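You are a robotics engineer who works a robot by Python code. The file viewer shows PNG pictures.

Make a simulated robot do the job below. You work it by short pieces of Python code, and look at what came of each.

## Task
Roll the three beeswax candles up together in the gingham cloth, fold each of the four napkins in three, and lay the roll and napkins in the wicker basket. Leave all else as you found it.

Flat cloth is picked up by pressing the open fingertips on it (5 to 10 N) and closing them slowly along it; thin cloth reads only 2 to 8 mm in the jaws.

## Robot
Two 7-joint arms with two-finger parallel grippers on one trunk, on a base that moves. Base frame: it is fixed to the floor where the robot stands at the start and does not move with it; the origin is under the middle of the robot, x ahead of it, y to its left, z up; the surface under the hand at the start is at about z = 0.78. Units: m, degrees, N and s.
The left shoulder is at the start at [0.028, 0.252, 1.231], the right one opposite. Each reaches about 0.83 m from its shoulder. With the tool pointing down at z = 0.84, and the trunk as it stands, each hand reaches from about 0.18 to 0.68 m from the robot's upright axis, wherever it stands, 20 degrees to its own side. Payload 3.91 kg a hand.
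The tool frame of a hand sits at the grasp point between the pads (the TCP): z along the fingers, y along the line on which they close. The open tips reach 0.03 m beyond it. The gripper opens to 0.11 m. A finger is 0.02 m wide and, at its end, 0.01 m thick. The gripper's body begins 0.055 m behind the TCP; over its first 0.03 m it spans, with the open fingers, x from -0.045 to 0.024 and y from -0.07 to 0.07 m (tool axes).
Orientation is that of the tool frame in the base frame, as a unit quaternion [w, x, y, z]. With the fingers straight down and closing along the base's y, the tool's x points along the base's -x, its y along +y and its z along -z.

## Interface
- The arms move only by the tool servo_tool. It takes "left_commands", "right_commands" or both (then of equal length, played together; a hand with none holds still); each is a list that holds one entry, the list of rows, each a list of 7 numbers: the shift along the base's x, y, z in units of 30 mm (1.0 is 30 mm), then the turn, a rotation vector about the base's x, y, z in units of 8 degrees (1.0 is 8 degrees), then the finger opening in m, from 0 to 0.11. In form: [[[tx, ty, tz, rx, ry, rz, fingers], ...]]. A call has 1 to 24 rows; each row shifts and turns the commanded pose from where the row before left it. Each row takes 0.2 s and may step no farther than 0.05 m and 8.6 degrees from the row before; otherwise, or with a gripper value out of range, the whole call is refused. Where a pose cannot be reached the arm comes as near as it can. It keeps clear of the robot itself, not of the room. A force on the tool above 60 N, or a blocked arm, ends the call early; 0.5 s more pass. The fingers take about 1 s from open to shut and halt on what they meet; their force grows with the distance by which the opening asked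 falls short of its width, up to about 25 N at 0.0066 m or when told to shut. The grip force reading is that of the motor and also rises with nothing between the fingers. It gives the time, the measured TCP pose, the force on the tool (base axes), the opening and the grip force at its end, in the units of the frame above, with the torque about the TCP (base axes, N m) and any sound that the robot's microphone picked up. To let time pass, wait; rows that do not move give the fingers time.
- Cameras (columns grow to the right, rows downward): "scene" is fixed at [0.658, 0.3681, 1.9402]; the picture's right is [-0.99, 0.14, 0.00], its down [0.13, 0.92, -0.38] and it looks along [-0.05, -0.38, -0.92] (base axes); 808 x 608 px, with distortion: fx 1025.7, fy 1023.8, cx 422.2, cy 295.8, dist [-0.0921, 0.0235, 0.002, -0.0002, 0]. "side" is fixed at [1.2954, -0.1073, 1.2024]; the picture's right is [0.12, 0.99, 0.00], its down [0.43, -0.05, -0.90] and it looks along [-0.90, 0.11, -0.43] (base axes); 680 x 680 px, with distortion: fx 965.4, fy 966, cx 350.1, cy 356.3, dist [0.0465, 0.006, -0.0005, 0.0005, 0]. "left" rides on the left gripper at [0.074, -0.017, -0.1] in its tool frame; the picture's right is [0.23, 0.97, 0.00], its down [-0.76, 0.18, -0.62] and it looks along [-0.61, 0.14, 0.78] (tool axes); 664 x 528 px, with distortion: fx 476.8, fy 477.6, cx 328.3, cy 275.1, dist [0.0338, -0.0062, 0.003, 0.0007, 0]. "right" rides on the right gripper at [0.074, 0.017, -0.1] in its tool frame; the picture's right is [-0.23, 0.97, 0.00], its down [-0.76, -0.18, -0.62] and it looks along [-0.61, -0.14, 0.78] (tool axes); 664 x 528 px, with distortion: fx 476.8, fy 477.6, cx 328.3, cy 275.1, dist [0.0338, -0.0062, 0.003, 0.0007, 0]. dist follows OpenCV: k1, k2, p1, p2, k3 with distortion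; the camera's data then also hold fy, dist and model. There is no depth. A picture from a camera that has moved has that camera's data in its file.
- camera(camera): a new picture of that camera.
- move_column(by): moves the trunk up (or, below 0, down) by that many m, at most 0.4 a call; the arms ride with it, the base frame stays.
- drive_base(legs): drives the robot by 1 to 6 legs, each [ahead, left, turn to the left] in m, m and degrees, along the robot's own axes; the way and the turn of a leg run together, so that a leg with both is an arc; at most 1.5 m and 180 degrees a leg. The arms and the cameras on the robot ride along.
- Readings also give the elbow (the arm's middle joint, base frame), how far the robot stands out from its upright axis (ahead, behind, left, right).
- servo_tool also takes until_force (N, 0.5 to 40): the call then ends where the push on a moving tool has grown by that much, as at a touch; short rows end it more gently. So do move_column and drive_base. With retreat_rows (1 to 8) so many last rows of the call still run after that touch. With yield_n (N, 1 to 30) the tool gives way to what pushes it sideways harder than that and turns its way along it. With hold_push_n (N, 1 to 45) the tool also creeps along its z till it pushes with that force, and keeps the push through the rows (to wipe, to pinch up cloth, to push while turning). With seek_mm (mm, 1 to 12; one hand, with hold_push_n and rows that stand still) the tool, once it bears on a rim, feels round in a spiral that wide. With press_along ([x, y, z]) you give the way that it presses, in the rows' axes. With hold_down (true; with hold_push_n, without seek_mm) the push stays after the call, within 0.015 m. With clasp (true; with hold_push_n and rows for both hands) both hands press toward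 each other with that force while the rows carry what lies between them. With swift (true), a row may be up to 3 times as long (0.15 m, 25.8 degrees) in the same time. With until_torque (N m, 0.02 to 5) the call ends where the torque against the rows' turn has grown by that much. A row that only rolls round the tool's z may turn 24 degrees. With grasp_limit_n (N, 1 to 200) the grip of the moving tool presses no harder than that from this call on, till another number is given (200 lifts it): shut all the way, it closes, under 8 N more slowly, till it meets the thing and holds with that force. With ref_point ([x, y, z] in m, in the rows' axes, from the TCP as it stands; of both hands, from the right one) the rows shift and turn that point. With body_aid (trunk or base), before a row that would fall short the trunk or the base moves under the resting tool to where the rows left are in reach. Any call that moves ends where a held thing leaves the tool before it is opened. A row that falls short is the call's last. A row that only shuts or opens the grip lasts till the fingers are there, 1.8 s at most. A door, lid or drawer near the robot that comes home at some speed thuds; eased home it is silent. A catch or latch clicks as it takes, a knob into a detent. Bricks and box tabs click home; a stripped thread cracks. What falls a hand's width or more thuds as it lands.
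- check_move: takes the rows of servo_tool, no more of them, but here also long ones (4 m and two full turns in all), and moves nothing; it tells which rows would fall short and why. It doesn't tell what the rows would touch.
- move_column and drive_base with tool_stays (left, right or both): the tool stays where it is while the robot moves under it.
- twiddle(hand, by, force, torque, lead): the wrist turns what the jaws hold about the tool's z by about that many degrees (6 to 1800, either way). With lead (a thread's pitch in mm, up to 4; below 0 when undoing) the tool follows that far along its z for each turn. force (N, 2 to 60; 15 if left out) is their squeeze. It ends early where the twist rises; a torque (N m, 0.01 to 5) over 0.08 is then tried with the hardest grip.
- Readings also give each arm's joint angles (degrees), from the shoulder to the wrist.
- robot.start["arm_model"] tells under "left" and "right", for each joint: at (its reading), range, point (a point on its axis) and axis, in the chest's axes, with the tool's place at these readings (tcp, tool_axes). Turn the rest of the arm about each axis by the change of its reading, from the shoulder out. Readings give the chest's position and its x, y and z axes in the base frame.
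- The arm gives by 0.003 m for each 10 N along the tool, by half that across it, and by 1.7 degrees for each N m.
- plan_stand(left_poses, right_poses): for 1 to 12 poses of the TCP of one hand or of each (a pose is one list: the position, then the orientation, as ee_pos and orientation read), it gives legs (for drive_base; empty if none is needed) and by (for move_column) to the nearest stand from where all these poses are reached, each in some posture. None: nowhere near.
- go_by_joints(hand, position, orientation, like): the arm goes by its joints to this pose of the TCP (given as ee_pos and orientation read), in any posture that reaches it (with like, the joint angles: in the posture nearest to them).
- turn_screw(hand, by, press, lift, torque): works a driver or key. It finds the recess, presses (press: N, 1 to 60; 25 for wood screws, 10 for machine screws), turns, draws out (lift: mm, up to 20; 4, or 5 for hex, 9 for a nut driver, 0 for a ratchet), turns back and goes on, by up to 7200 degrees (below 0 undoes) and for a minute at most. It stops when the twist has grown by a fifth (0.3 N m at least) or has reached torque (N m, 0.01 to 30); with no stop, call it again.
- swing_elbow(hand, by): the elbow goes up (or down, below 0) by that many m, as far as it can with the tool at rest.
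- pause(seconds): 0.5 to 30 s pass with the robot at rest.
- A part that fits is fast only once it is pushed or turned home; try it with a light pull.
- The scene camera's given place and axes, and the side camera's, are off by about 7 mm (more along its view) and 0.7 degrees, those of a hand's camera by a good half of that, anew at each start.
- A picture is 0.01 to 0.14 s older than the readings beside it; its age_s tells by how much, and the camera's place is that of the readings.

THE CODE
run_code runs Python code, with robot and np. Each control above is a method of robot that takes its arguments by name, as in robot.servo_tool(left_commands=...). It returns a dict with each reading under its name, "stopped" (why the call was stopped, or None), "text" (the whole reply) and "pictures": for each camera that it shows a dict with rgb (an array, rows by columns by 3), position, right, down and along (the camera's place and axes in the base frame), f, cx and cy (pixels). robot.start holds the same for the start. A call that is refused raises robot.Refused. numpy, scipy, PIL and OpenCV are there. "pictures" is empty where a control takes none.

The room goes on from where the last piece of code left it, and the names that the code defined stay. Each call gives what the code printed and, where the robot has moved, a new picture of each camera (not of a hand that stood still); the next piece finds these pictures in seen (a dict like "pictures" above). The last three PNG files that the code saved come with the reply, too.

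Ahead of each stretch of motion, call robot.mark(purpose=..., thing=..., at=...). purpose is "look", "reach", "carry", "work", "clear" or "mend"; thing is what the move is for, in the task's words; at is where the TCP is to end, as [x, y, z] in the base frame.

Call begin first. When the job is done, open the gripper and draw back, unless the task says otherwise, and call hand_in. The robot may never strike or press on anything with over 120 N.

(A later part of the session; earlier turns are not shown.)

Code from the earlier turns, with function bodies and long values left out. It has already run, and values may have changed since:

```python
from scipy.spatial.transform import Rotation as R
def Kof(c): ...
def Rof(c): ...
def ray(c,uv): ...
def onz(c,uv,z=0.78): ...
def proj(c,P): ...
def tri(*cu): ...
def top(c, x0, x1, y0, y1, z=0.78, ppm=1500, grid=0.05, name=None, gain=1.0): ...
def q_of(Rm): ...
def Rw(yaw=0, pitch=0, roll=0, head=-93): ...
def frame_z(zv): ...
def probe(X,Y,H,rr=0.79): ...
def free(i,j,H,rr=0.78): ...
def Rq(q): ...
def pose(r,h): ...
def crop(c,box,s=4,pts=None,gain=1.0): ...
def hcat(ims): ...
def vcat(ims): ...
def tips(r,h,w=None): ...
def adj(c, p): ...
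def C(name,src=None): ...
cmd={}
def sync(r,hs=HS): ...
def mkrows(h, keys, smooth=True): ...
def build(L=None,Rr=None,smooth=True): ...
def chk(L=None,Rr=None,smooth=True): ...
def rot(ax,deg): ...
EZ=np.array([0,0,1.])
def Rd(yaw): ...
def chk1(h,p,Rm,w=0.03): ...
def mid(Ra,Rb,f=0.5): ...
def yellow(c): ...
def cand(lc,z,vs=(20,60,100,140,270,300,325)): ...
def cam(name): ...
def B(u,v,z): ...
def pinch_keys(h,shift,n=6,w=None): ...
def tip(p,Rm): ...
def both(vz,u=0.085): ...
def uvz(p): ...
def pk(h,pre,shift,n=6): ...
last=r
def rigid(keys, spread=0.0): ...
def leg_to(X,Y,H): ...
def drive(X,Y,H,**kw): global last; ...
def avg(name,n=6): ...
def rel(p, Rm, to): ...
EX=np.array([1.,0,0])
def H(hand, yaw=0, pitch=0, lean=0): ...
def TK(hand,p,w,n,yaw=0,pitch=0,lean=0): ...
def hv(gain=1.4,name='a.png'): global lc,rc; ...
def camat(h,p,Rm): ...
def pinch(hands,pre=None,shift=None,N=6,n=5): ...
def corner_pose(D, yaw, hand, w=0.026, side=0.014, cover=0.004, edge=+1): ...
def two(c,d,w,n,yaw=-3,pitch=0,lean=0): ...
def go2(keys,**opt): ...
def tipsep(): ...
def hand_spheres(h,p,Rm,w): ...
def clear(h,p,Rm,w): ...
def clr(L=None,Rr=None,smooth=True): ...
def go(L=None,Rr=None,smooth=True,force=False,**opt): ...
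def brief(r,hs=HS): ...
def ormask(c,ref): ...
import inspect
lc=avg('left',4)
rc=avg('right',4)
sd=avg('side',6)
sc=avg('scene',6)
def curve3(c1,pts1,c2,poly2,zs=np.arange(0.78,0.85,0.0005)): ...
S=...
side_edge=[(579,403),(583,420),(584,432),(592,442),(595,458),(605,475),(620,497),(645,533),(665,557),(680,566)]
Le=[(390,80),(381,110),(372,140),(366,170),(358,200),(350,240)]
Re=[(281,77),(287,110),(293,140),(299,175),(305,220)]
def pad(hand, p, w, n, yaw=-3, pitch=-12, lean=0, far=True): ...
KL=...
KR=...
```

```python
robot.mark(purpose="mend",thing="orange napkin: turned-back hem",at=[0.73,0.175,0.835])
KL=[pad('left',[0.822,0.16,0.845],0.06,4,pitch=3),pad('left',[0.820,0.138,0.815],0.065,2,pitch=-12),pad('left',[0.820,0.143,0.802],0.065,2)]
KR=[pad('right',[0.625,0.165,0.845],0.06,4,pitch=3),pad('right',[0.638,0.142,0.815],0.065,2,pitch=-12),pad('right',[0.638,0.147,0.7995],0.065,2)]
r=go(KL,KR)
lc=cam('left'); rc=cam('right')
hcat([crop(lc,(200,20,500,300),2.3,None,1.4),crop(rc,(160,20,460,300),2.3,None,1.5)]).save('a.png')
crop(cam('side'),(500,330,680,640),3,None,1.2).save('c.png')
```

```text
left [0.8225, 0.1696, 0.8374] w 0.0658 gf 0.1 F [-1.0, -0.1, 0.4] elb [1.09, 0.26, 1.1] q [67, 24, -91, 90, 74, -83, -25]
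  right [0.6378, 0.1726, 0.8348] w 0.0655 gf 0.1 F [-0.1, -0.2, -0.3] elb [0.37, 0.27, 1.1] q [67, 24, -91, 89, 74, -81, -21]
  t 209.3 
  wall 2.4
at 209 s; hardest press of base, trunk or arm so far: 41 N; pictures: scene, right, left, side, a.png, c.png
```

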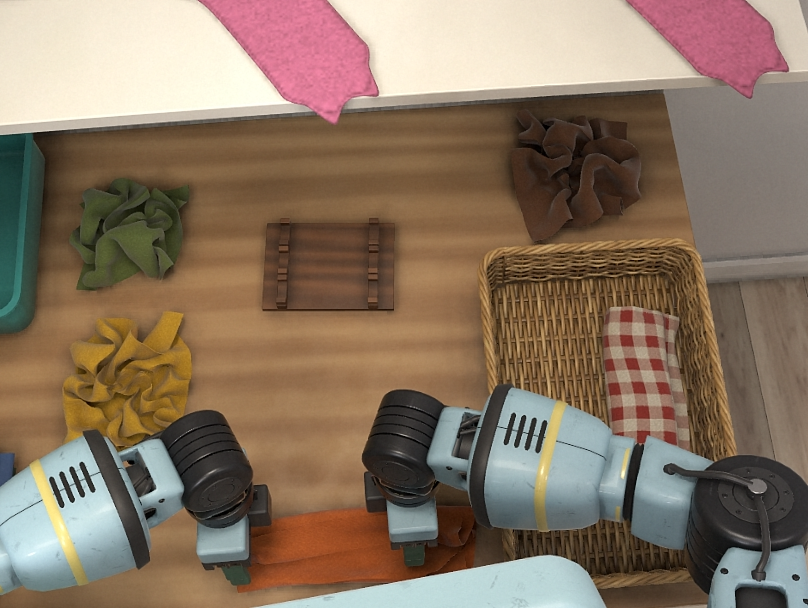

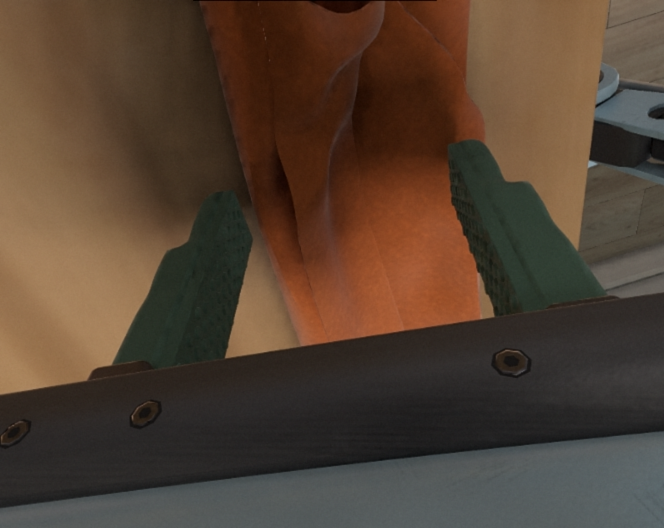

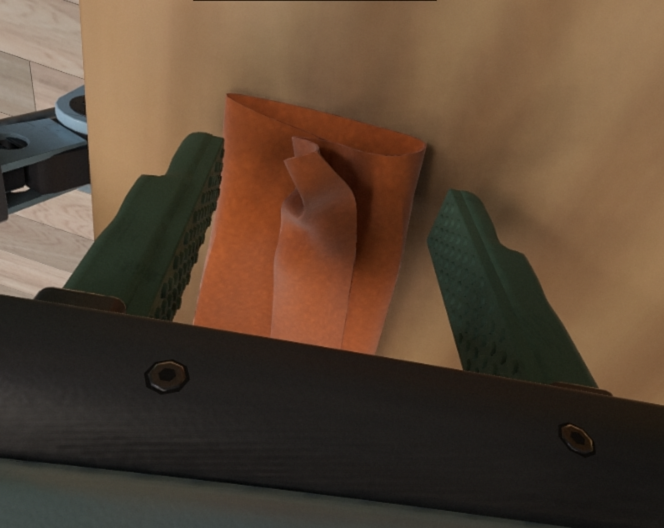

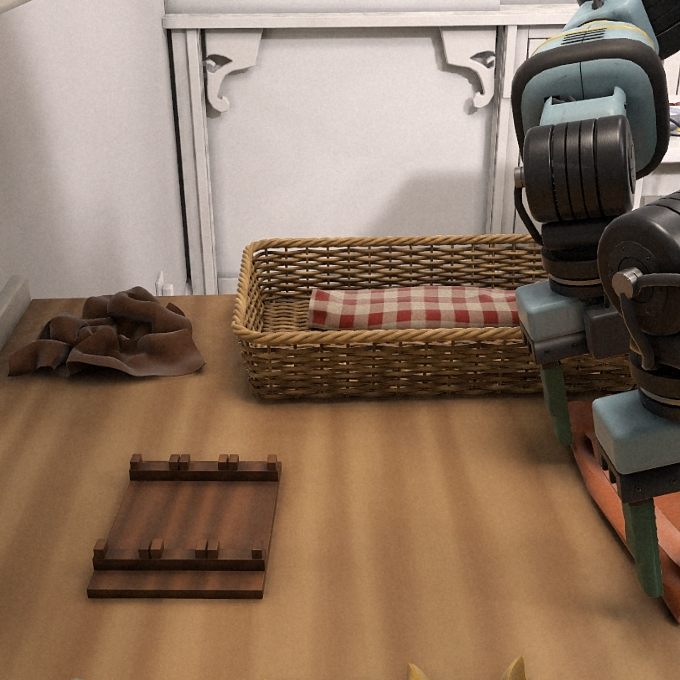

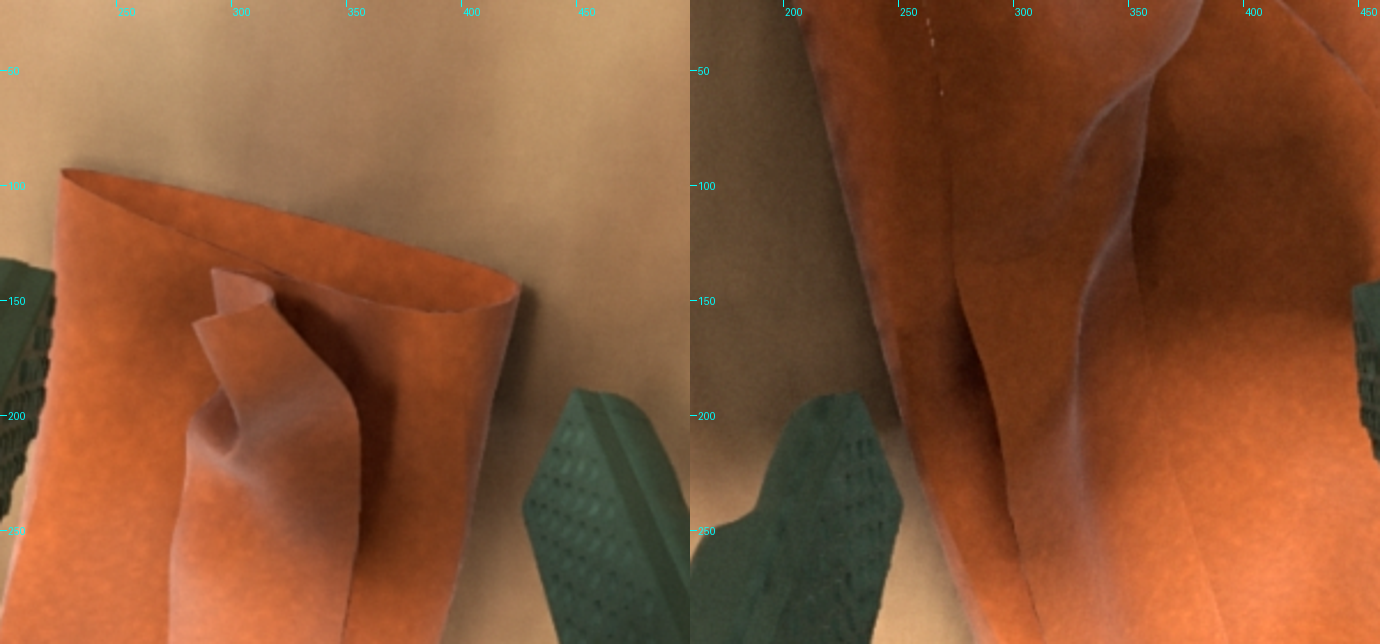

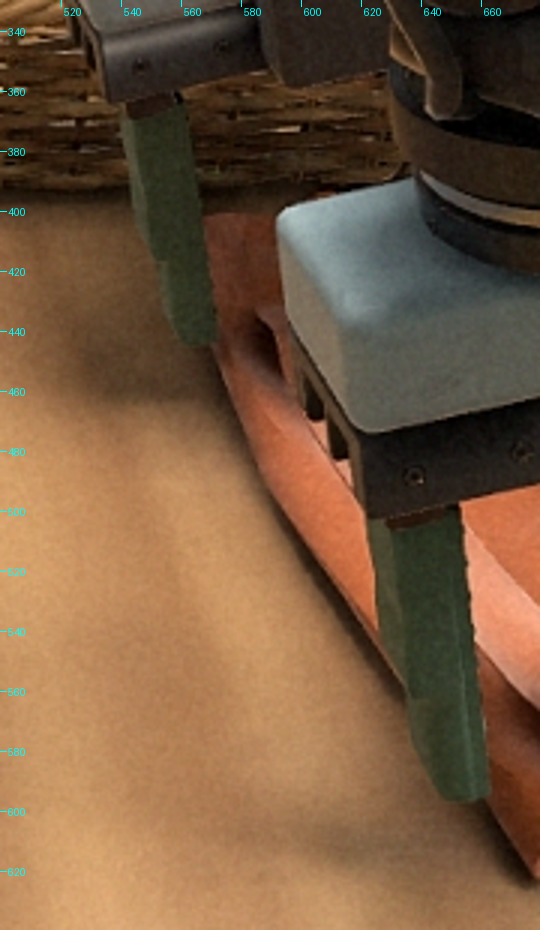

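```python
robot.mark(purpose="mend",thing="orange napkin: turned-back hem",at=[0.72,0.24,0.89])
KL=[pad('left',[0.820,0.170,0.801],0.065,2),pad('left',[0.820,0.205,0.800],0.05,3),pad('left',[0.821,0.232,0.800],0.04,3),pad('left',[0.822,0.246,0.806],0.04,1),pad('left',[0.835,0.228,0.86],0.04,3,yaw=8,pitch=-2)]
KR=[pad('right',[0.637,0.172,0.7985],0.065,2),pad('right',[0.632,0.210,0.800],0.05,3),pad('right',[0.628,0.240,0.802],0.04,3),pad('right',[0.626,0.254,0.808],0.04,1),pad('right',[0.605,0.235,0.86],0.04,3,yaw=-14,pitch=-2)]
r=go(KL,KR)
sc=avg('scene',4); lc=cam('left'); rc=cam('right')
hcat([top(sc,0.54,0.88,0.11,0.28,z=0.79,ppm=2800,grid=0.025,gain=1.4),top(lc,0.54,0.88,0.11,0.28,z=0.79,ppm=2800,grid=0.025,gain=1.4),top(rc,0.54,0.88,0.11,0.28,z=0.79,ppm=2800,grid=0.025,gain=1.4)]).save('b.png')
```

```text
left [0.8332, 0.2475, 0.8899] w 0.0398 gf 0.1 F [-0.5, -0.1, 0.0] elb [1.14, 0.28, 1.11] q [65, 33, -90, 119, 61, -88, 6]
  right [0.6086, 0.2534, 0.8901] w 0.0399 gf 0.0 F [-0.1, -0.2, -0.2] elb [0.31, 0.3, 1.12] q [67, 36, -92, 121, 61, -86, 10]
  t 212.3 
  wall 6.4
at 212 s; hardest press of base, trunk or arm so far: 41 N; pictures: scene, right, left, side, b.png
```

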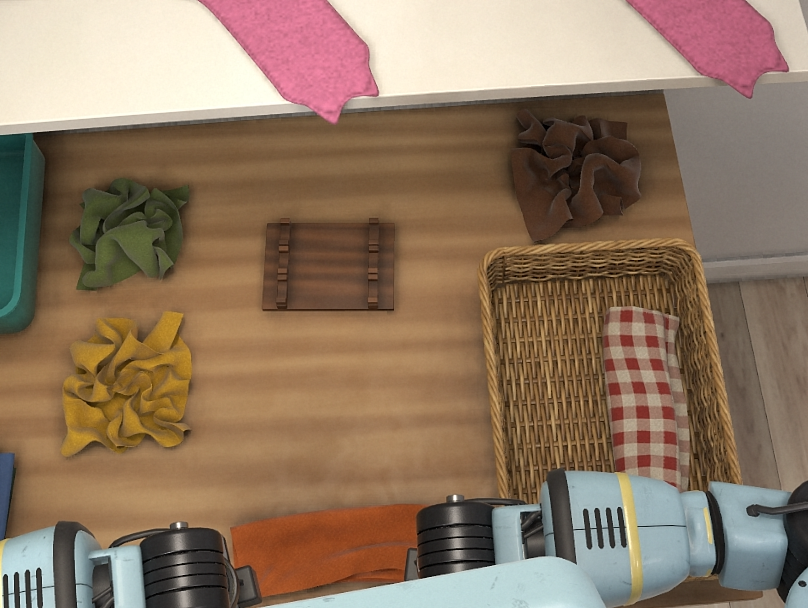

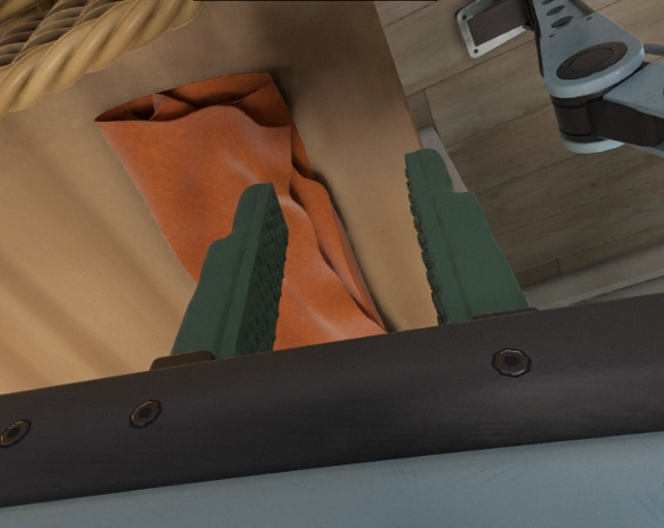

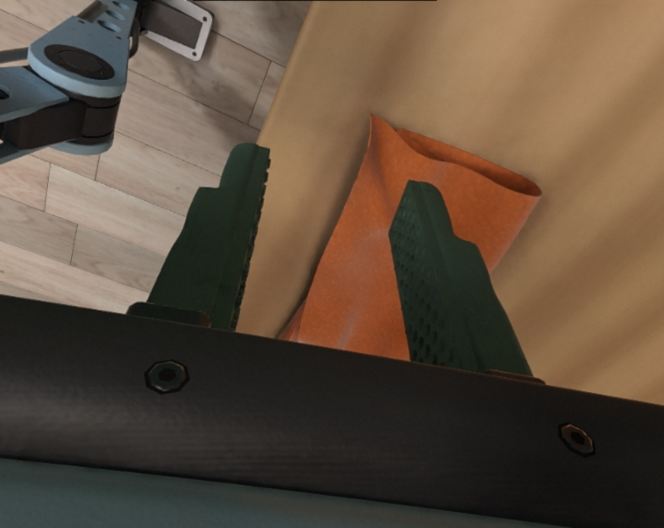

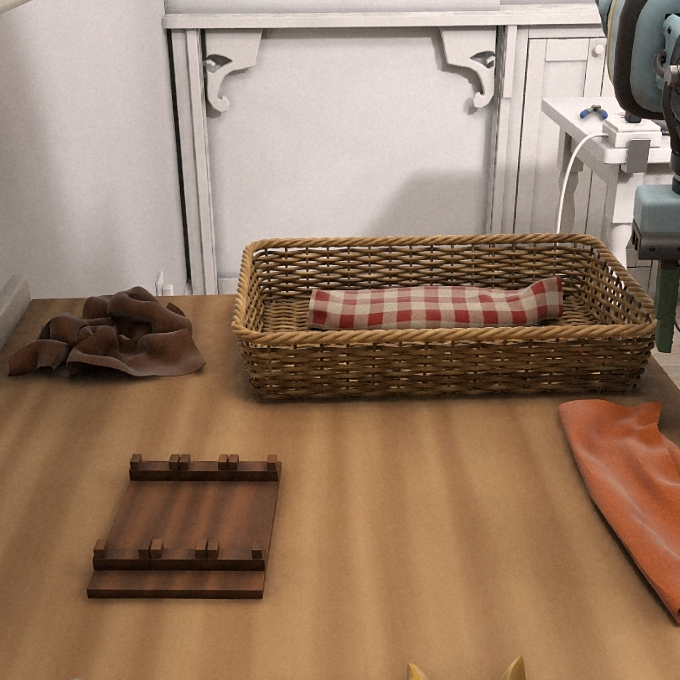

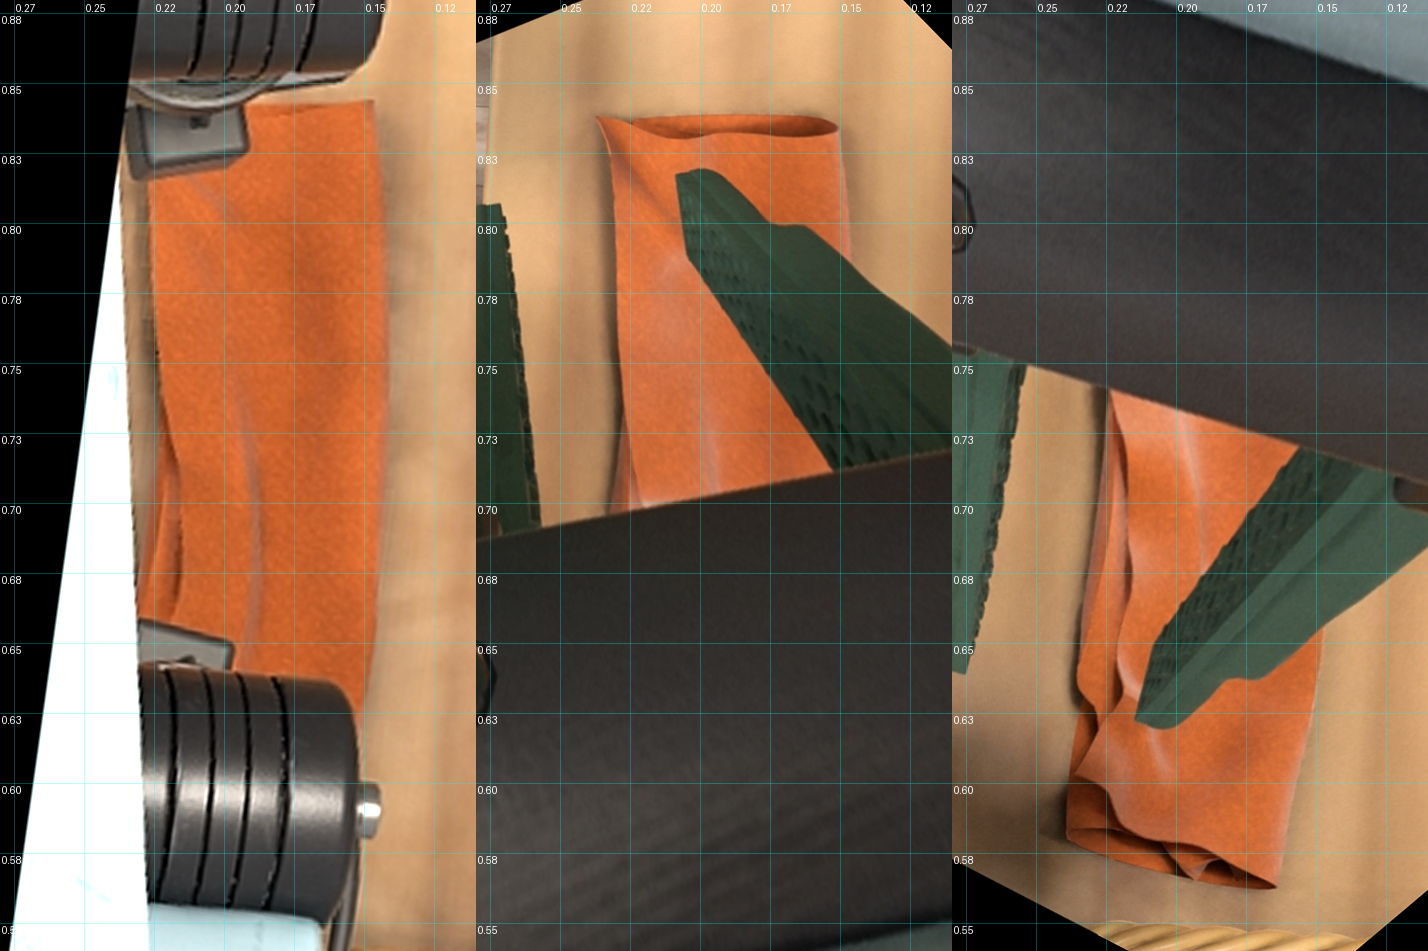

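```python
print(last['robot x, y, heading'])
am=robot.start['arm_model']; print([j['range'] for j in am['left']['joints']] if 'joints' in am['left'] else am['left'])
def rows_to(h,poses,w=0.03):
    p,Rm,_=cmd[h]; out=[]
    for q,Q in poses:
        rv=R.from_matrix(Q@Rm.T).as_rotvec(degrees=True); out.append([*map(float,(q-p)/0.03),*map(float,rv/8),w]); p,Rm=q,Q
    return out
def chkp(PL,PR):
    kw={}
    if PL: kw['left_commands']=[rows_to('left',PL)]
    if PR: kw['right_commands']=[rows_to('right',PR)]
    return robot.check_move(**kw)['text']
def pair(c,d,yaw,yl,yr):
    e=rot(EZ,yaw)@EX; c=np.array(c,float)
    return (c+e*d/2,H('left',yaw+yl)),(c-e*d/2,H('right',yaw+yr))
x0,y0,h0=last['robot x, y, heading']
for yr in (-90,90):
  for hd in (-135,-140,-145):
    to=(x0,y0,hd)
    A=pair([0.745,0.195,0.812],0.225,-1.5,90,yr)
    A0=pair([0.73,0.2,0.88],0.225,-1.5,45,yr/2)
    B=[rel(*q,to) for q in pair([0.49,0.135,0.97],0.215,-75,90,yr)]
    Cc=[rel(*q,to) for q in pair([0.457,0.08,0.825],0.215,-94,90,yr)]
    print(yr,hd,np.round(B[0][0],3),np.round(B[1][0],3),np.round(Cc[0][0],3),np.round(Cc[1][0],3),chkp([A0[0],A[0],B[0],Cc[0]],[A0[1],A[1],B[1],Cc[1]]))
```

```text
[0.7328, 0.538, -91.0]
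{'at': [88.02, 43.01, -78.96, 96.89, 78.36, -91.25, 52.17], 'range': [[-66.0, 170.0], [-23.0, 147.0], [-147.0, 147.0], [2.0, 144.0], [-164.0, 164.0], [-115.0, 115.0], [-172.0, 172.0]], 'point': [[0.02, 0.182, 0.0], [0.02, 0.252, 0.0], [0.093, 0.3201, -0.0025], [0.2835, 0.4575, -0.0034], [0.365, 0.3971, 0.0132], [0.4868, 0.2312, 0.0487], [0.5003, 0.2311, -0.0046]], 'axis': [[0.0, -1.0, 0.0], [0.0346, 0.0, 0.9994], [-0.7308, -0.6821, 0.0253], [0.0966, -0.1401, -0.9854], [-0.5831, 0.7944, -0.1701], [-0.7705, -0.6072, -0.1941], [-0.2446, 0.0005, 0.9696]], 'slides': [False, False, False, False, False, False, False], 'tcp': [0.5333, 0.2311, -0.1355], 'tool_axes': [[-0.9696, 0.0079, -0.2446], [0.0077, 1.0, 0.0015], [0.2446, -0.0005, -0.9696]]}
-90 -135 [0.93  0.024 0.97 ] [0.746 0.135 0.97 ] [ 0.922 -0.065  0.825] [0.783 0.099 0.825] left hand would fall short: row 4 (row 4: the arm is stretched; short by 0.008 m and 1.0 degrees; the last pose is in reach with the trunk moved by -0.05 m; with body_aid the robot looks for a place from which the rows are in reach)
-90 -140 [0.974 0.043 0.97 ] [0.781 0.137 0.97 ] [ 0.974 -0.047  0.825] [0.822 0.105 0.825] every row is in reach
-90 -145 [1.016 0.066 0.97 ] [0.816 0.143 0.97 ] [ 1.024 -0.023  0.825] [0.859 0.115 0.825] right hand would fall short: row 4 (row 4: the arm would meet the robot's body; short by 0.016 m and 2.0 degrees; the last pose is in reach with the trunk moved by -0.05 m; with body_aid the robot looks for a place from which the rows are in reach)
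90 -135 [0.93  0.024 0.97 ] [0.746 0.135 0.97 ] [ 0.922 -0.065  0.825] [0.783 0.099 0.825] left hand would fall short: row 4 (row 4: the arm is stretched; short by 0.008 m and 1.0 degrees; the last pose is in reach with the trunk moved by -0.05 m; with body_aid the robot looks for a place from which the rows are in reach)
90 -140 [0.974 0.043 0.97 ] [0.781 0.137 0.97 ] [ 0.974 -0.047  0.825] [0.822 0.105 0.825] every row is in reach
90 -145 [1.016 0.066 0.97 ] [0.816 0.143 0.97 ] [ 1.024 -0.023  0.825] [0.859 0.115 0.825] right hand would fall short: row 4 (row 4: the arm would meet the robot's body; short by 0.01 m and 1.0 degrees; the last pose is in reach with the trunk moved by -0.05 m; with body_aid the robot looks for a place from which the rows are in reach)
at 212 s; hardest press of base, trunk or arm so far: 41 N; pictures: scene, side
```

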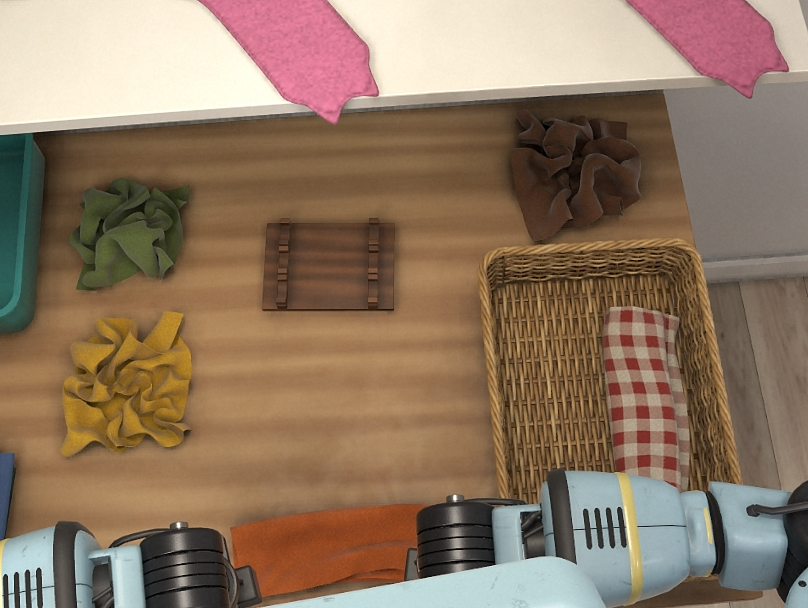

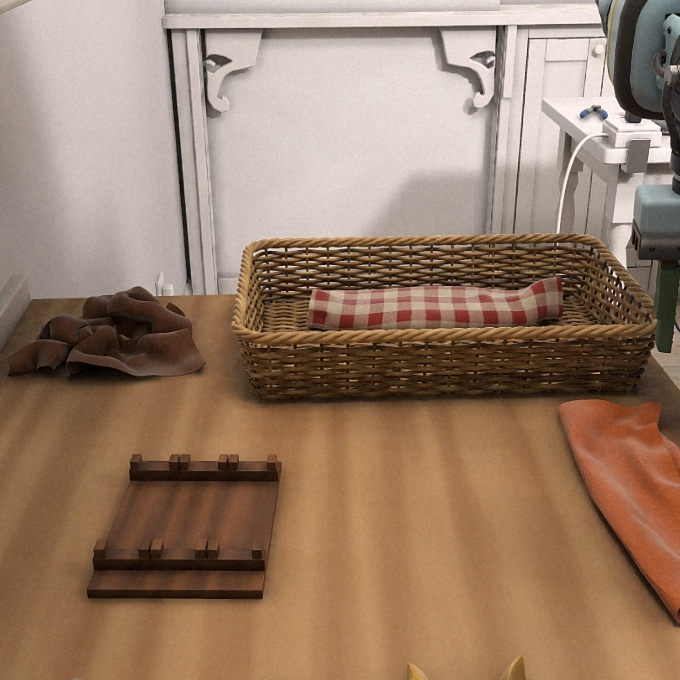

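```python
robot.mark(purpose="reach",thing="orange napkin: short ends",at=[0.811,0.192,0.83])
KL=[TK('left',[0.820,0.212,0.852],0.034,6,yaw=56),TK('left',[0.812,0.192,0.806],0.032,5,yaw=89)]
KR=[TK('right',[0.612,0.222,0.868],0.034,6,yaw=-58),TK('right',[0.615,0.203,0.858],0.034,5,yaw=-88)]
print(clr(KL,KR))
r=go(KL,KR)
lc=cam('left'); rc=cam('right')
hcat([top(lc,0.54,0.88,0.11,0.28,z=0.79,ppm=2800,grid=0.025,gain=1.4),top(rc,0.54,0.88,0.11,0.28,z=0.79,ppm=2800,grid=0.025,gain=1.4)]).save('b.png')
```

```text
{'left': [0.208, 0.288, 0.109], 'right': [0.035, 0.271, 0.161]}
  left [0.8126, 0.1927, 0.8351] w 0.0338 gf 0.1 F [-0.5, -0.3, -0.1] elb [1.1, 0.3, 1.05] q [54, 26, -79, 103, 51, -88, 73]
  right [0.6142, 0.2026, 0.887] w 0.0339 gf 0.2 F [0.0, 0.2, -0.2] elb [0.32, 0.3, 1.08] q [59, 33, -79, 112, 58, -91, 73]
  t 215.0 
  wall 2.1
at 215 s; hardest press of base, trunk or arm so far: 41 N; pictures: scene, right, left, side, b.png
```

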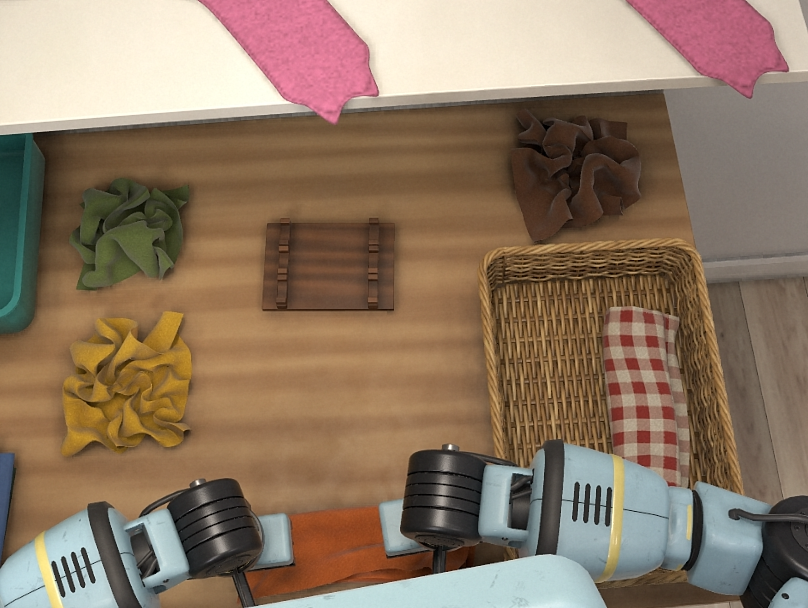

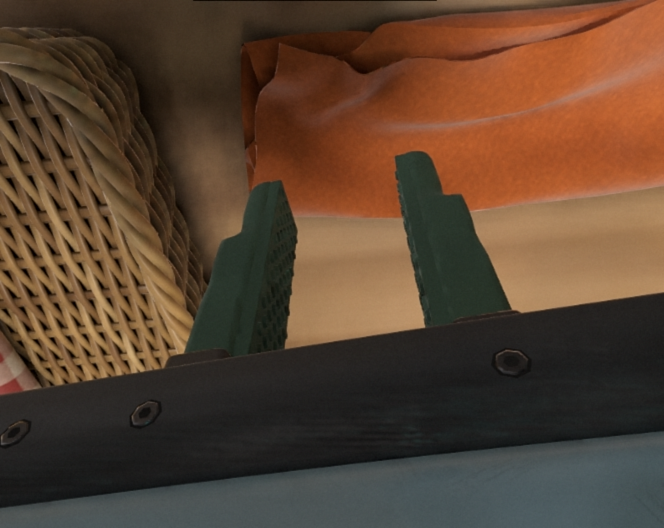

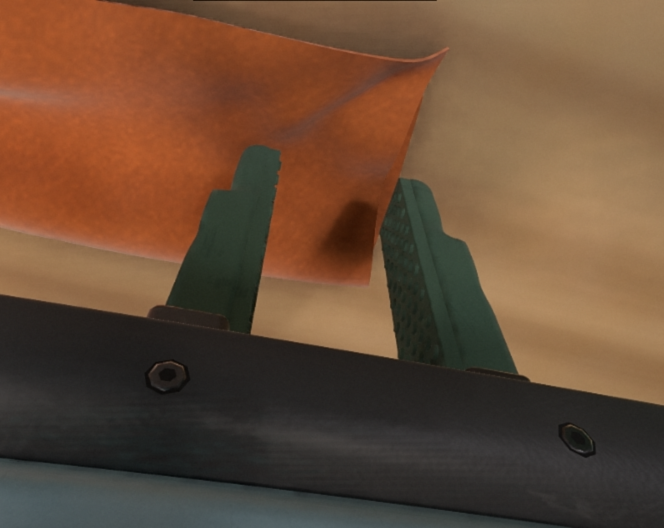

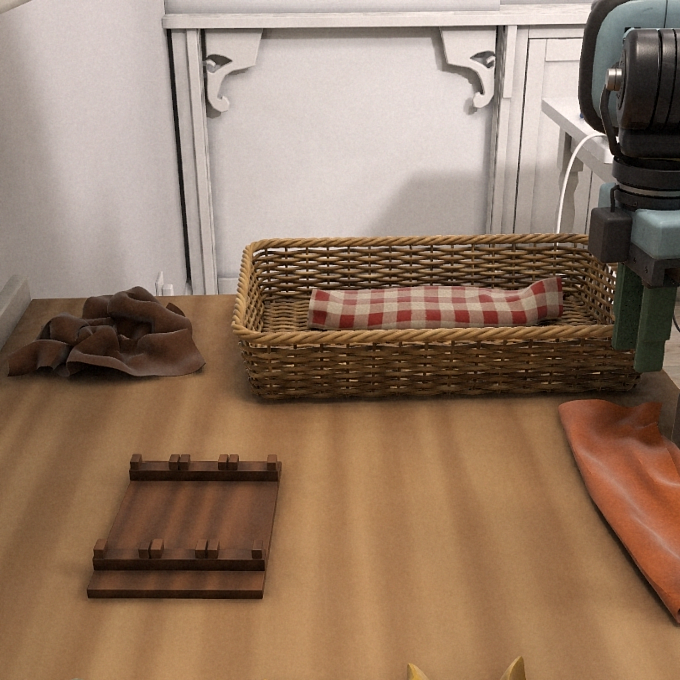

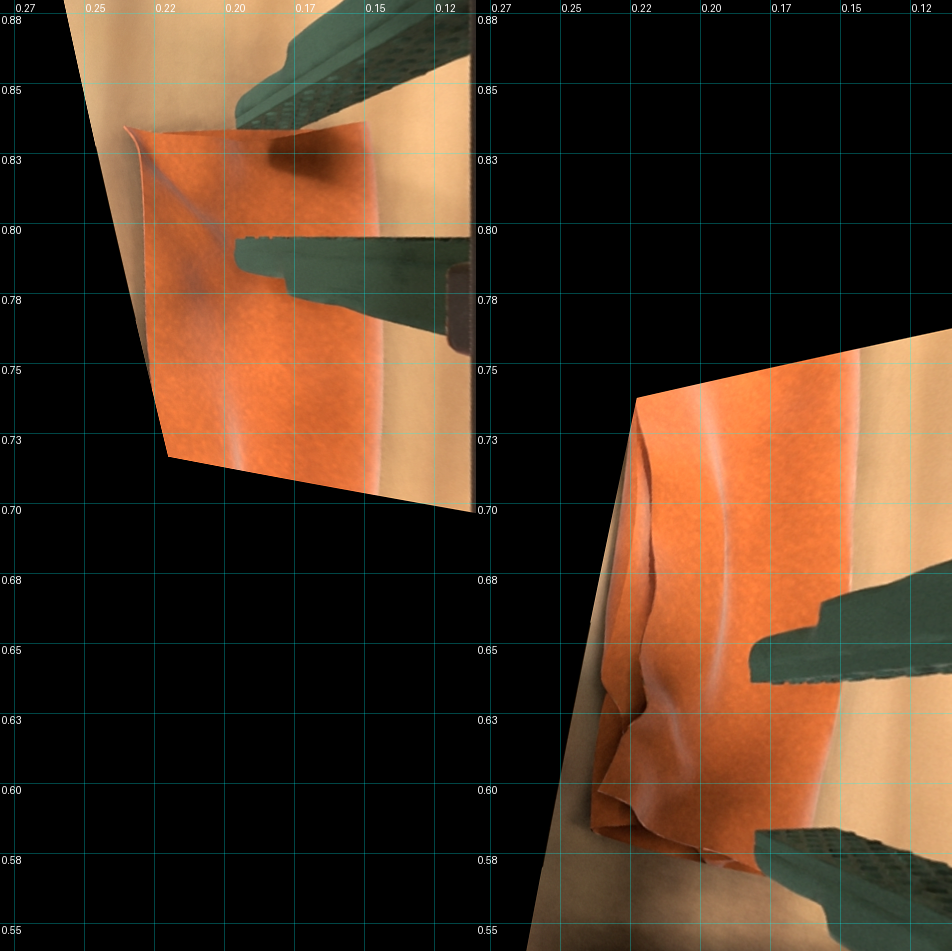

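```python
robot.mark(purpose="reach",thing="orange napkin: left end",at=[0.794,0.192,0.812])
r=go([TK('left',[0.808,0.192,0.7865],0.032,2,yaw=89)])
r=pinch(['left'],None,{'left':[-0.013,0,0]},N=8)
lc=cam('left'); crop(lc,(150,0,520,320),3,None,1.4).save('a.png'); print(r['text'])
```

```text
left [0.8091, 0.1931, 0.8156] w 0.0318 gf 0.0 F [-0.3, -0.2, 0.1] elb [1.1, 0.3, 1.04] q [52, 25, -80, 100, 49, -86, 72]
  t 216.0 
  wall 2.3
  left [0.7962, 0.1922, 0.8127] w 0.002 gf 22.7 F [1.5, -0.3, 9.5] elb [1.08, 0.3, 1.04] q [52, 23, -80, 98, 48, -86, 73]
  t 218.6 
  wall 8.1
time_s: 218.6
left_ee_pos: [0.7962, 0.1922, 0.8127]
left_orientation: [-0.004, 0.712, 0.702, -0.004]
left_contact_force: [1.5, -0.3, 9.5]
left_mean force: [1.65, -0.1, 8.01]
left_wrist_torque: [0.03, -0.14, 0.0]
left_gripper_width: 0.002
left_finger_force: 22.7
left_joint angles: [52.0, 23.0, -79.9, 98.0, 48.5, -86.2, 72.6]
left_elbow: [1.085, 0.3009, 1.0401]
right_ee_pos: [0.6142, 0.2034, 0.8872]
right_orientation: [0.001, 0.695, 0.719, 0.004]
right_contact_force: [0.0, 0.1, 0.0]
right_mean force: [-0.05, 0.05, -0.04]
right_wrist_torque: [-0.02, 0.01, 0.0]
right_gripper_width: 0.0339
right_finger_force: 0.1
right_joint angles: [59.3, 32.8, -79.5, 112.4, 57.6, -91.4, 73.2]
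right_elbow: [0.3219, 0.3049, 1.084]
left joints allow a turn about the tool's z of: [260.0, -140.0]
trunk travel left (down, up): [-0.515, -0.001]
robot x, y, heading: [0.7328, 0.538, -91.0]
stands out: [0.39, 0.28, 0.42, 0.48]
chest position: [0.7343, 0.5562, 1.2625]
chest axes: [[-0.0178, -0.9928, -0.1186], [0.9998, -0.0179, -0.0001], [-0.002, -0.1185, 0.9929]]
hardest press of base, trunk or arm so far: 41 N
stops so far: 2
at 219 s; hardest press of base, trunk or arm so far: 41 N; pictures: scene, left, side, a.png
```

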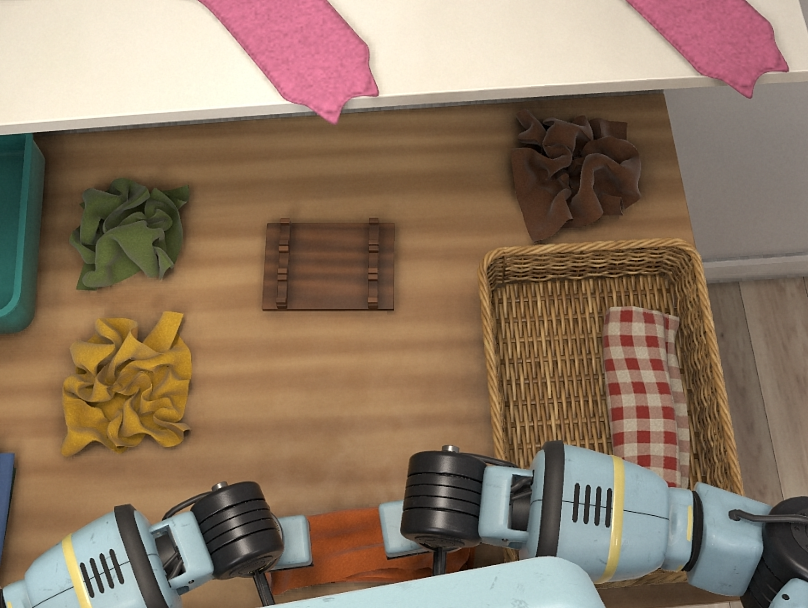

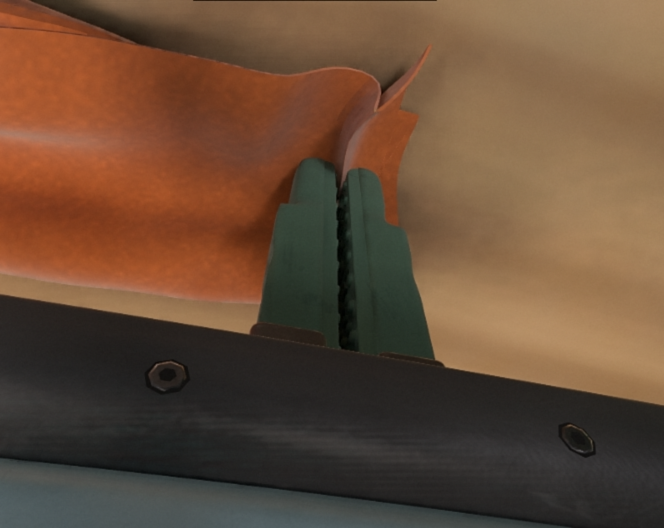

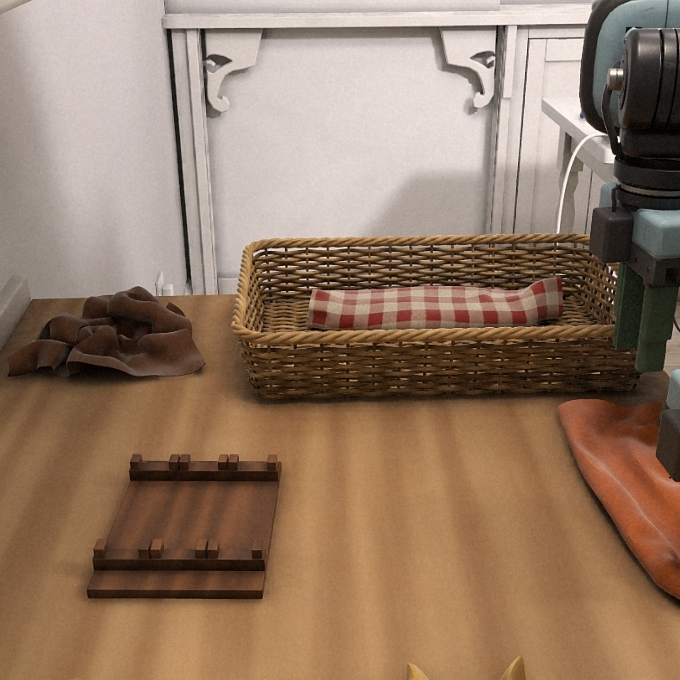

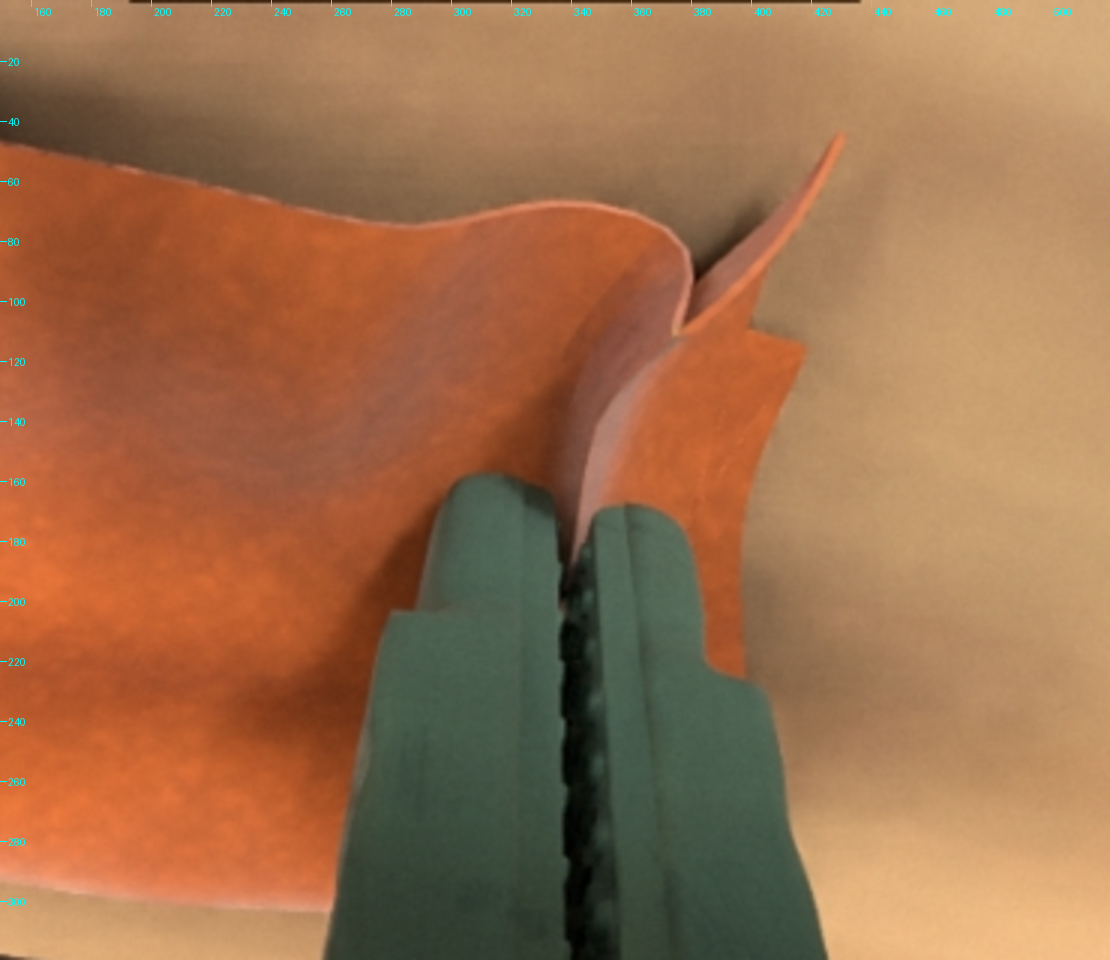

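```python
robot.mark(purpose="carry",thing="orange napkin",at=[0.85,0.19,0.825])
KL=[TK('left',[0.802,0.192,0.794],0.0,2,yaw=89),TK('left',[0.852,0.188,0.797],0.0,4,yaw=89)]
KR=[TK('right',[0.640,0.200,0.845],0.034,6,yaw=-90)]
r=go(KL,KR)
lc=cam('left'); rc=cam('right'); crop(lc,(150,0,520,320),3,None,1.4).save('a.png')
hcat([top(lc,0.58,0.90,0.11,0.28,z=0.79,ppm=2800,grid=0.025,gain=1.4),top(rc,0.58,0.90,0.11,0.28,z=0.79,ppm=2800,grid=0.025,gain=1.4)]).save('b.png')
```

```text
left [0.8517, 0.1891, 0.8265] w 0.002 gf 21.7 F [-0.4, -0.2, 0.1] elb [1.13, 0.31, 1.05] q [52, 32, -78, 104, 51, -86, 70]
  right [0.6397, 0.2004, 0.8741] w 0.0339 gf 0.1 F [-0.3, -0.2, 0.0] elb [0.35, 0.3, 1.08] q [59, 28, -81, 108, 56, -91, 76]
  t 220.3 
  wall 4.7
at 220 s; hardest press of base, trunk or arm so far: 41 N; pictures: scene, right, left, side, a.png, b.png
```

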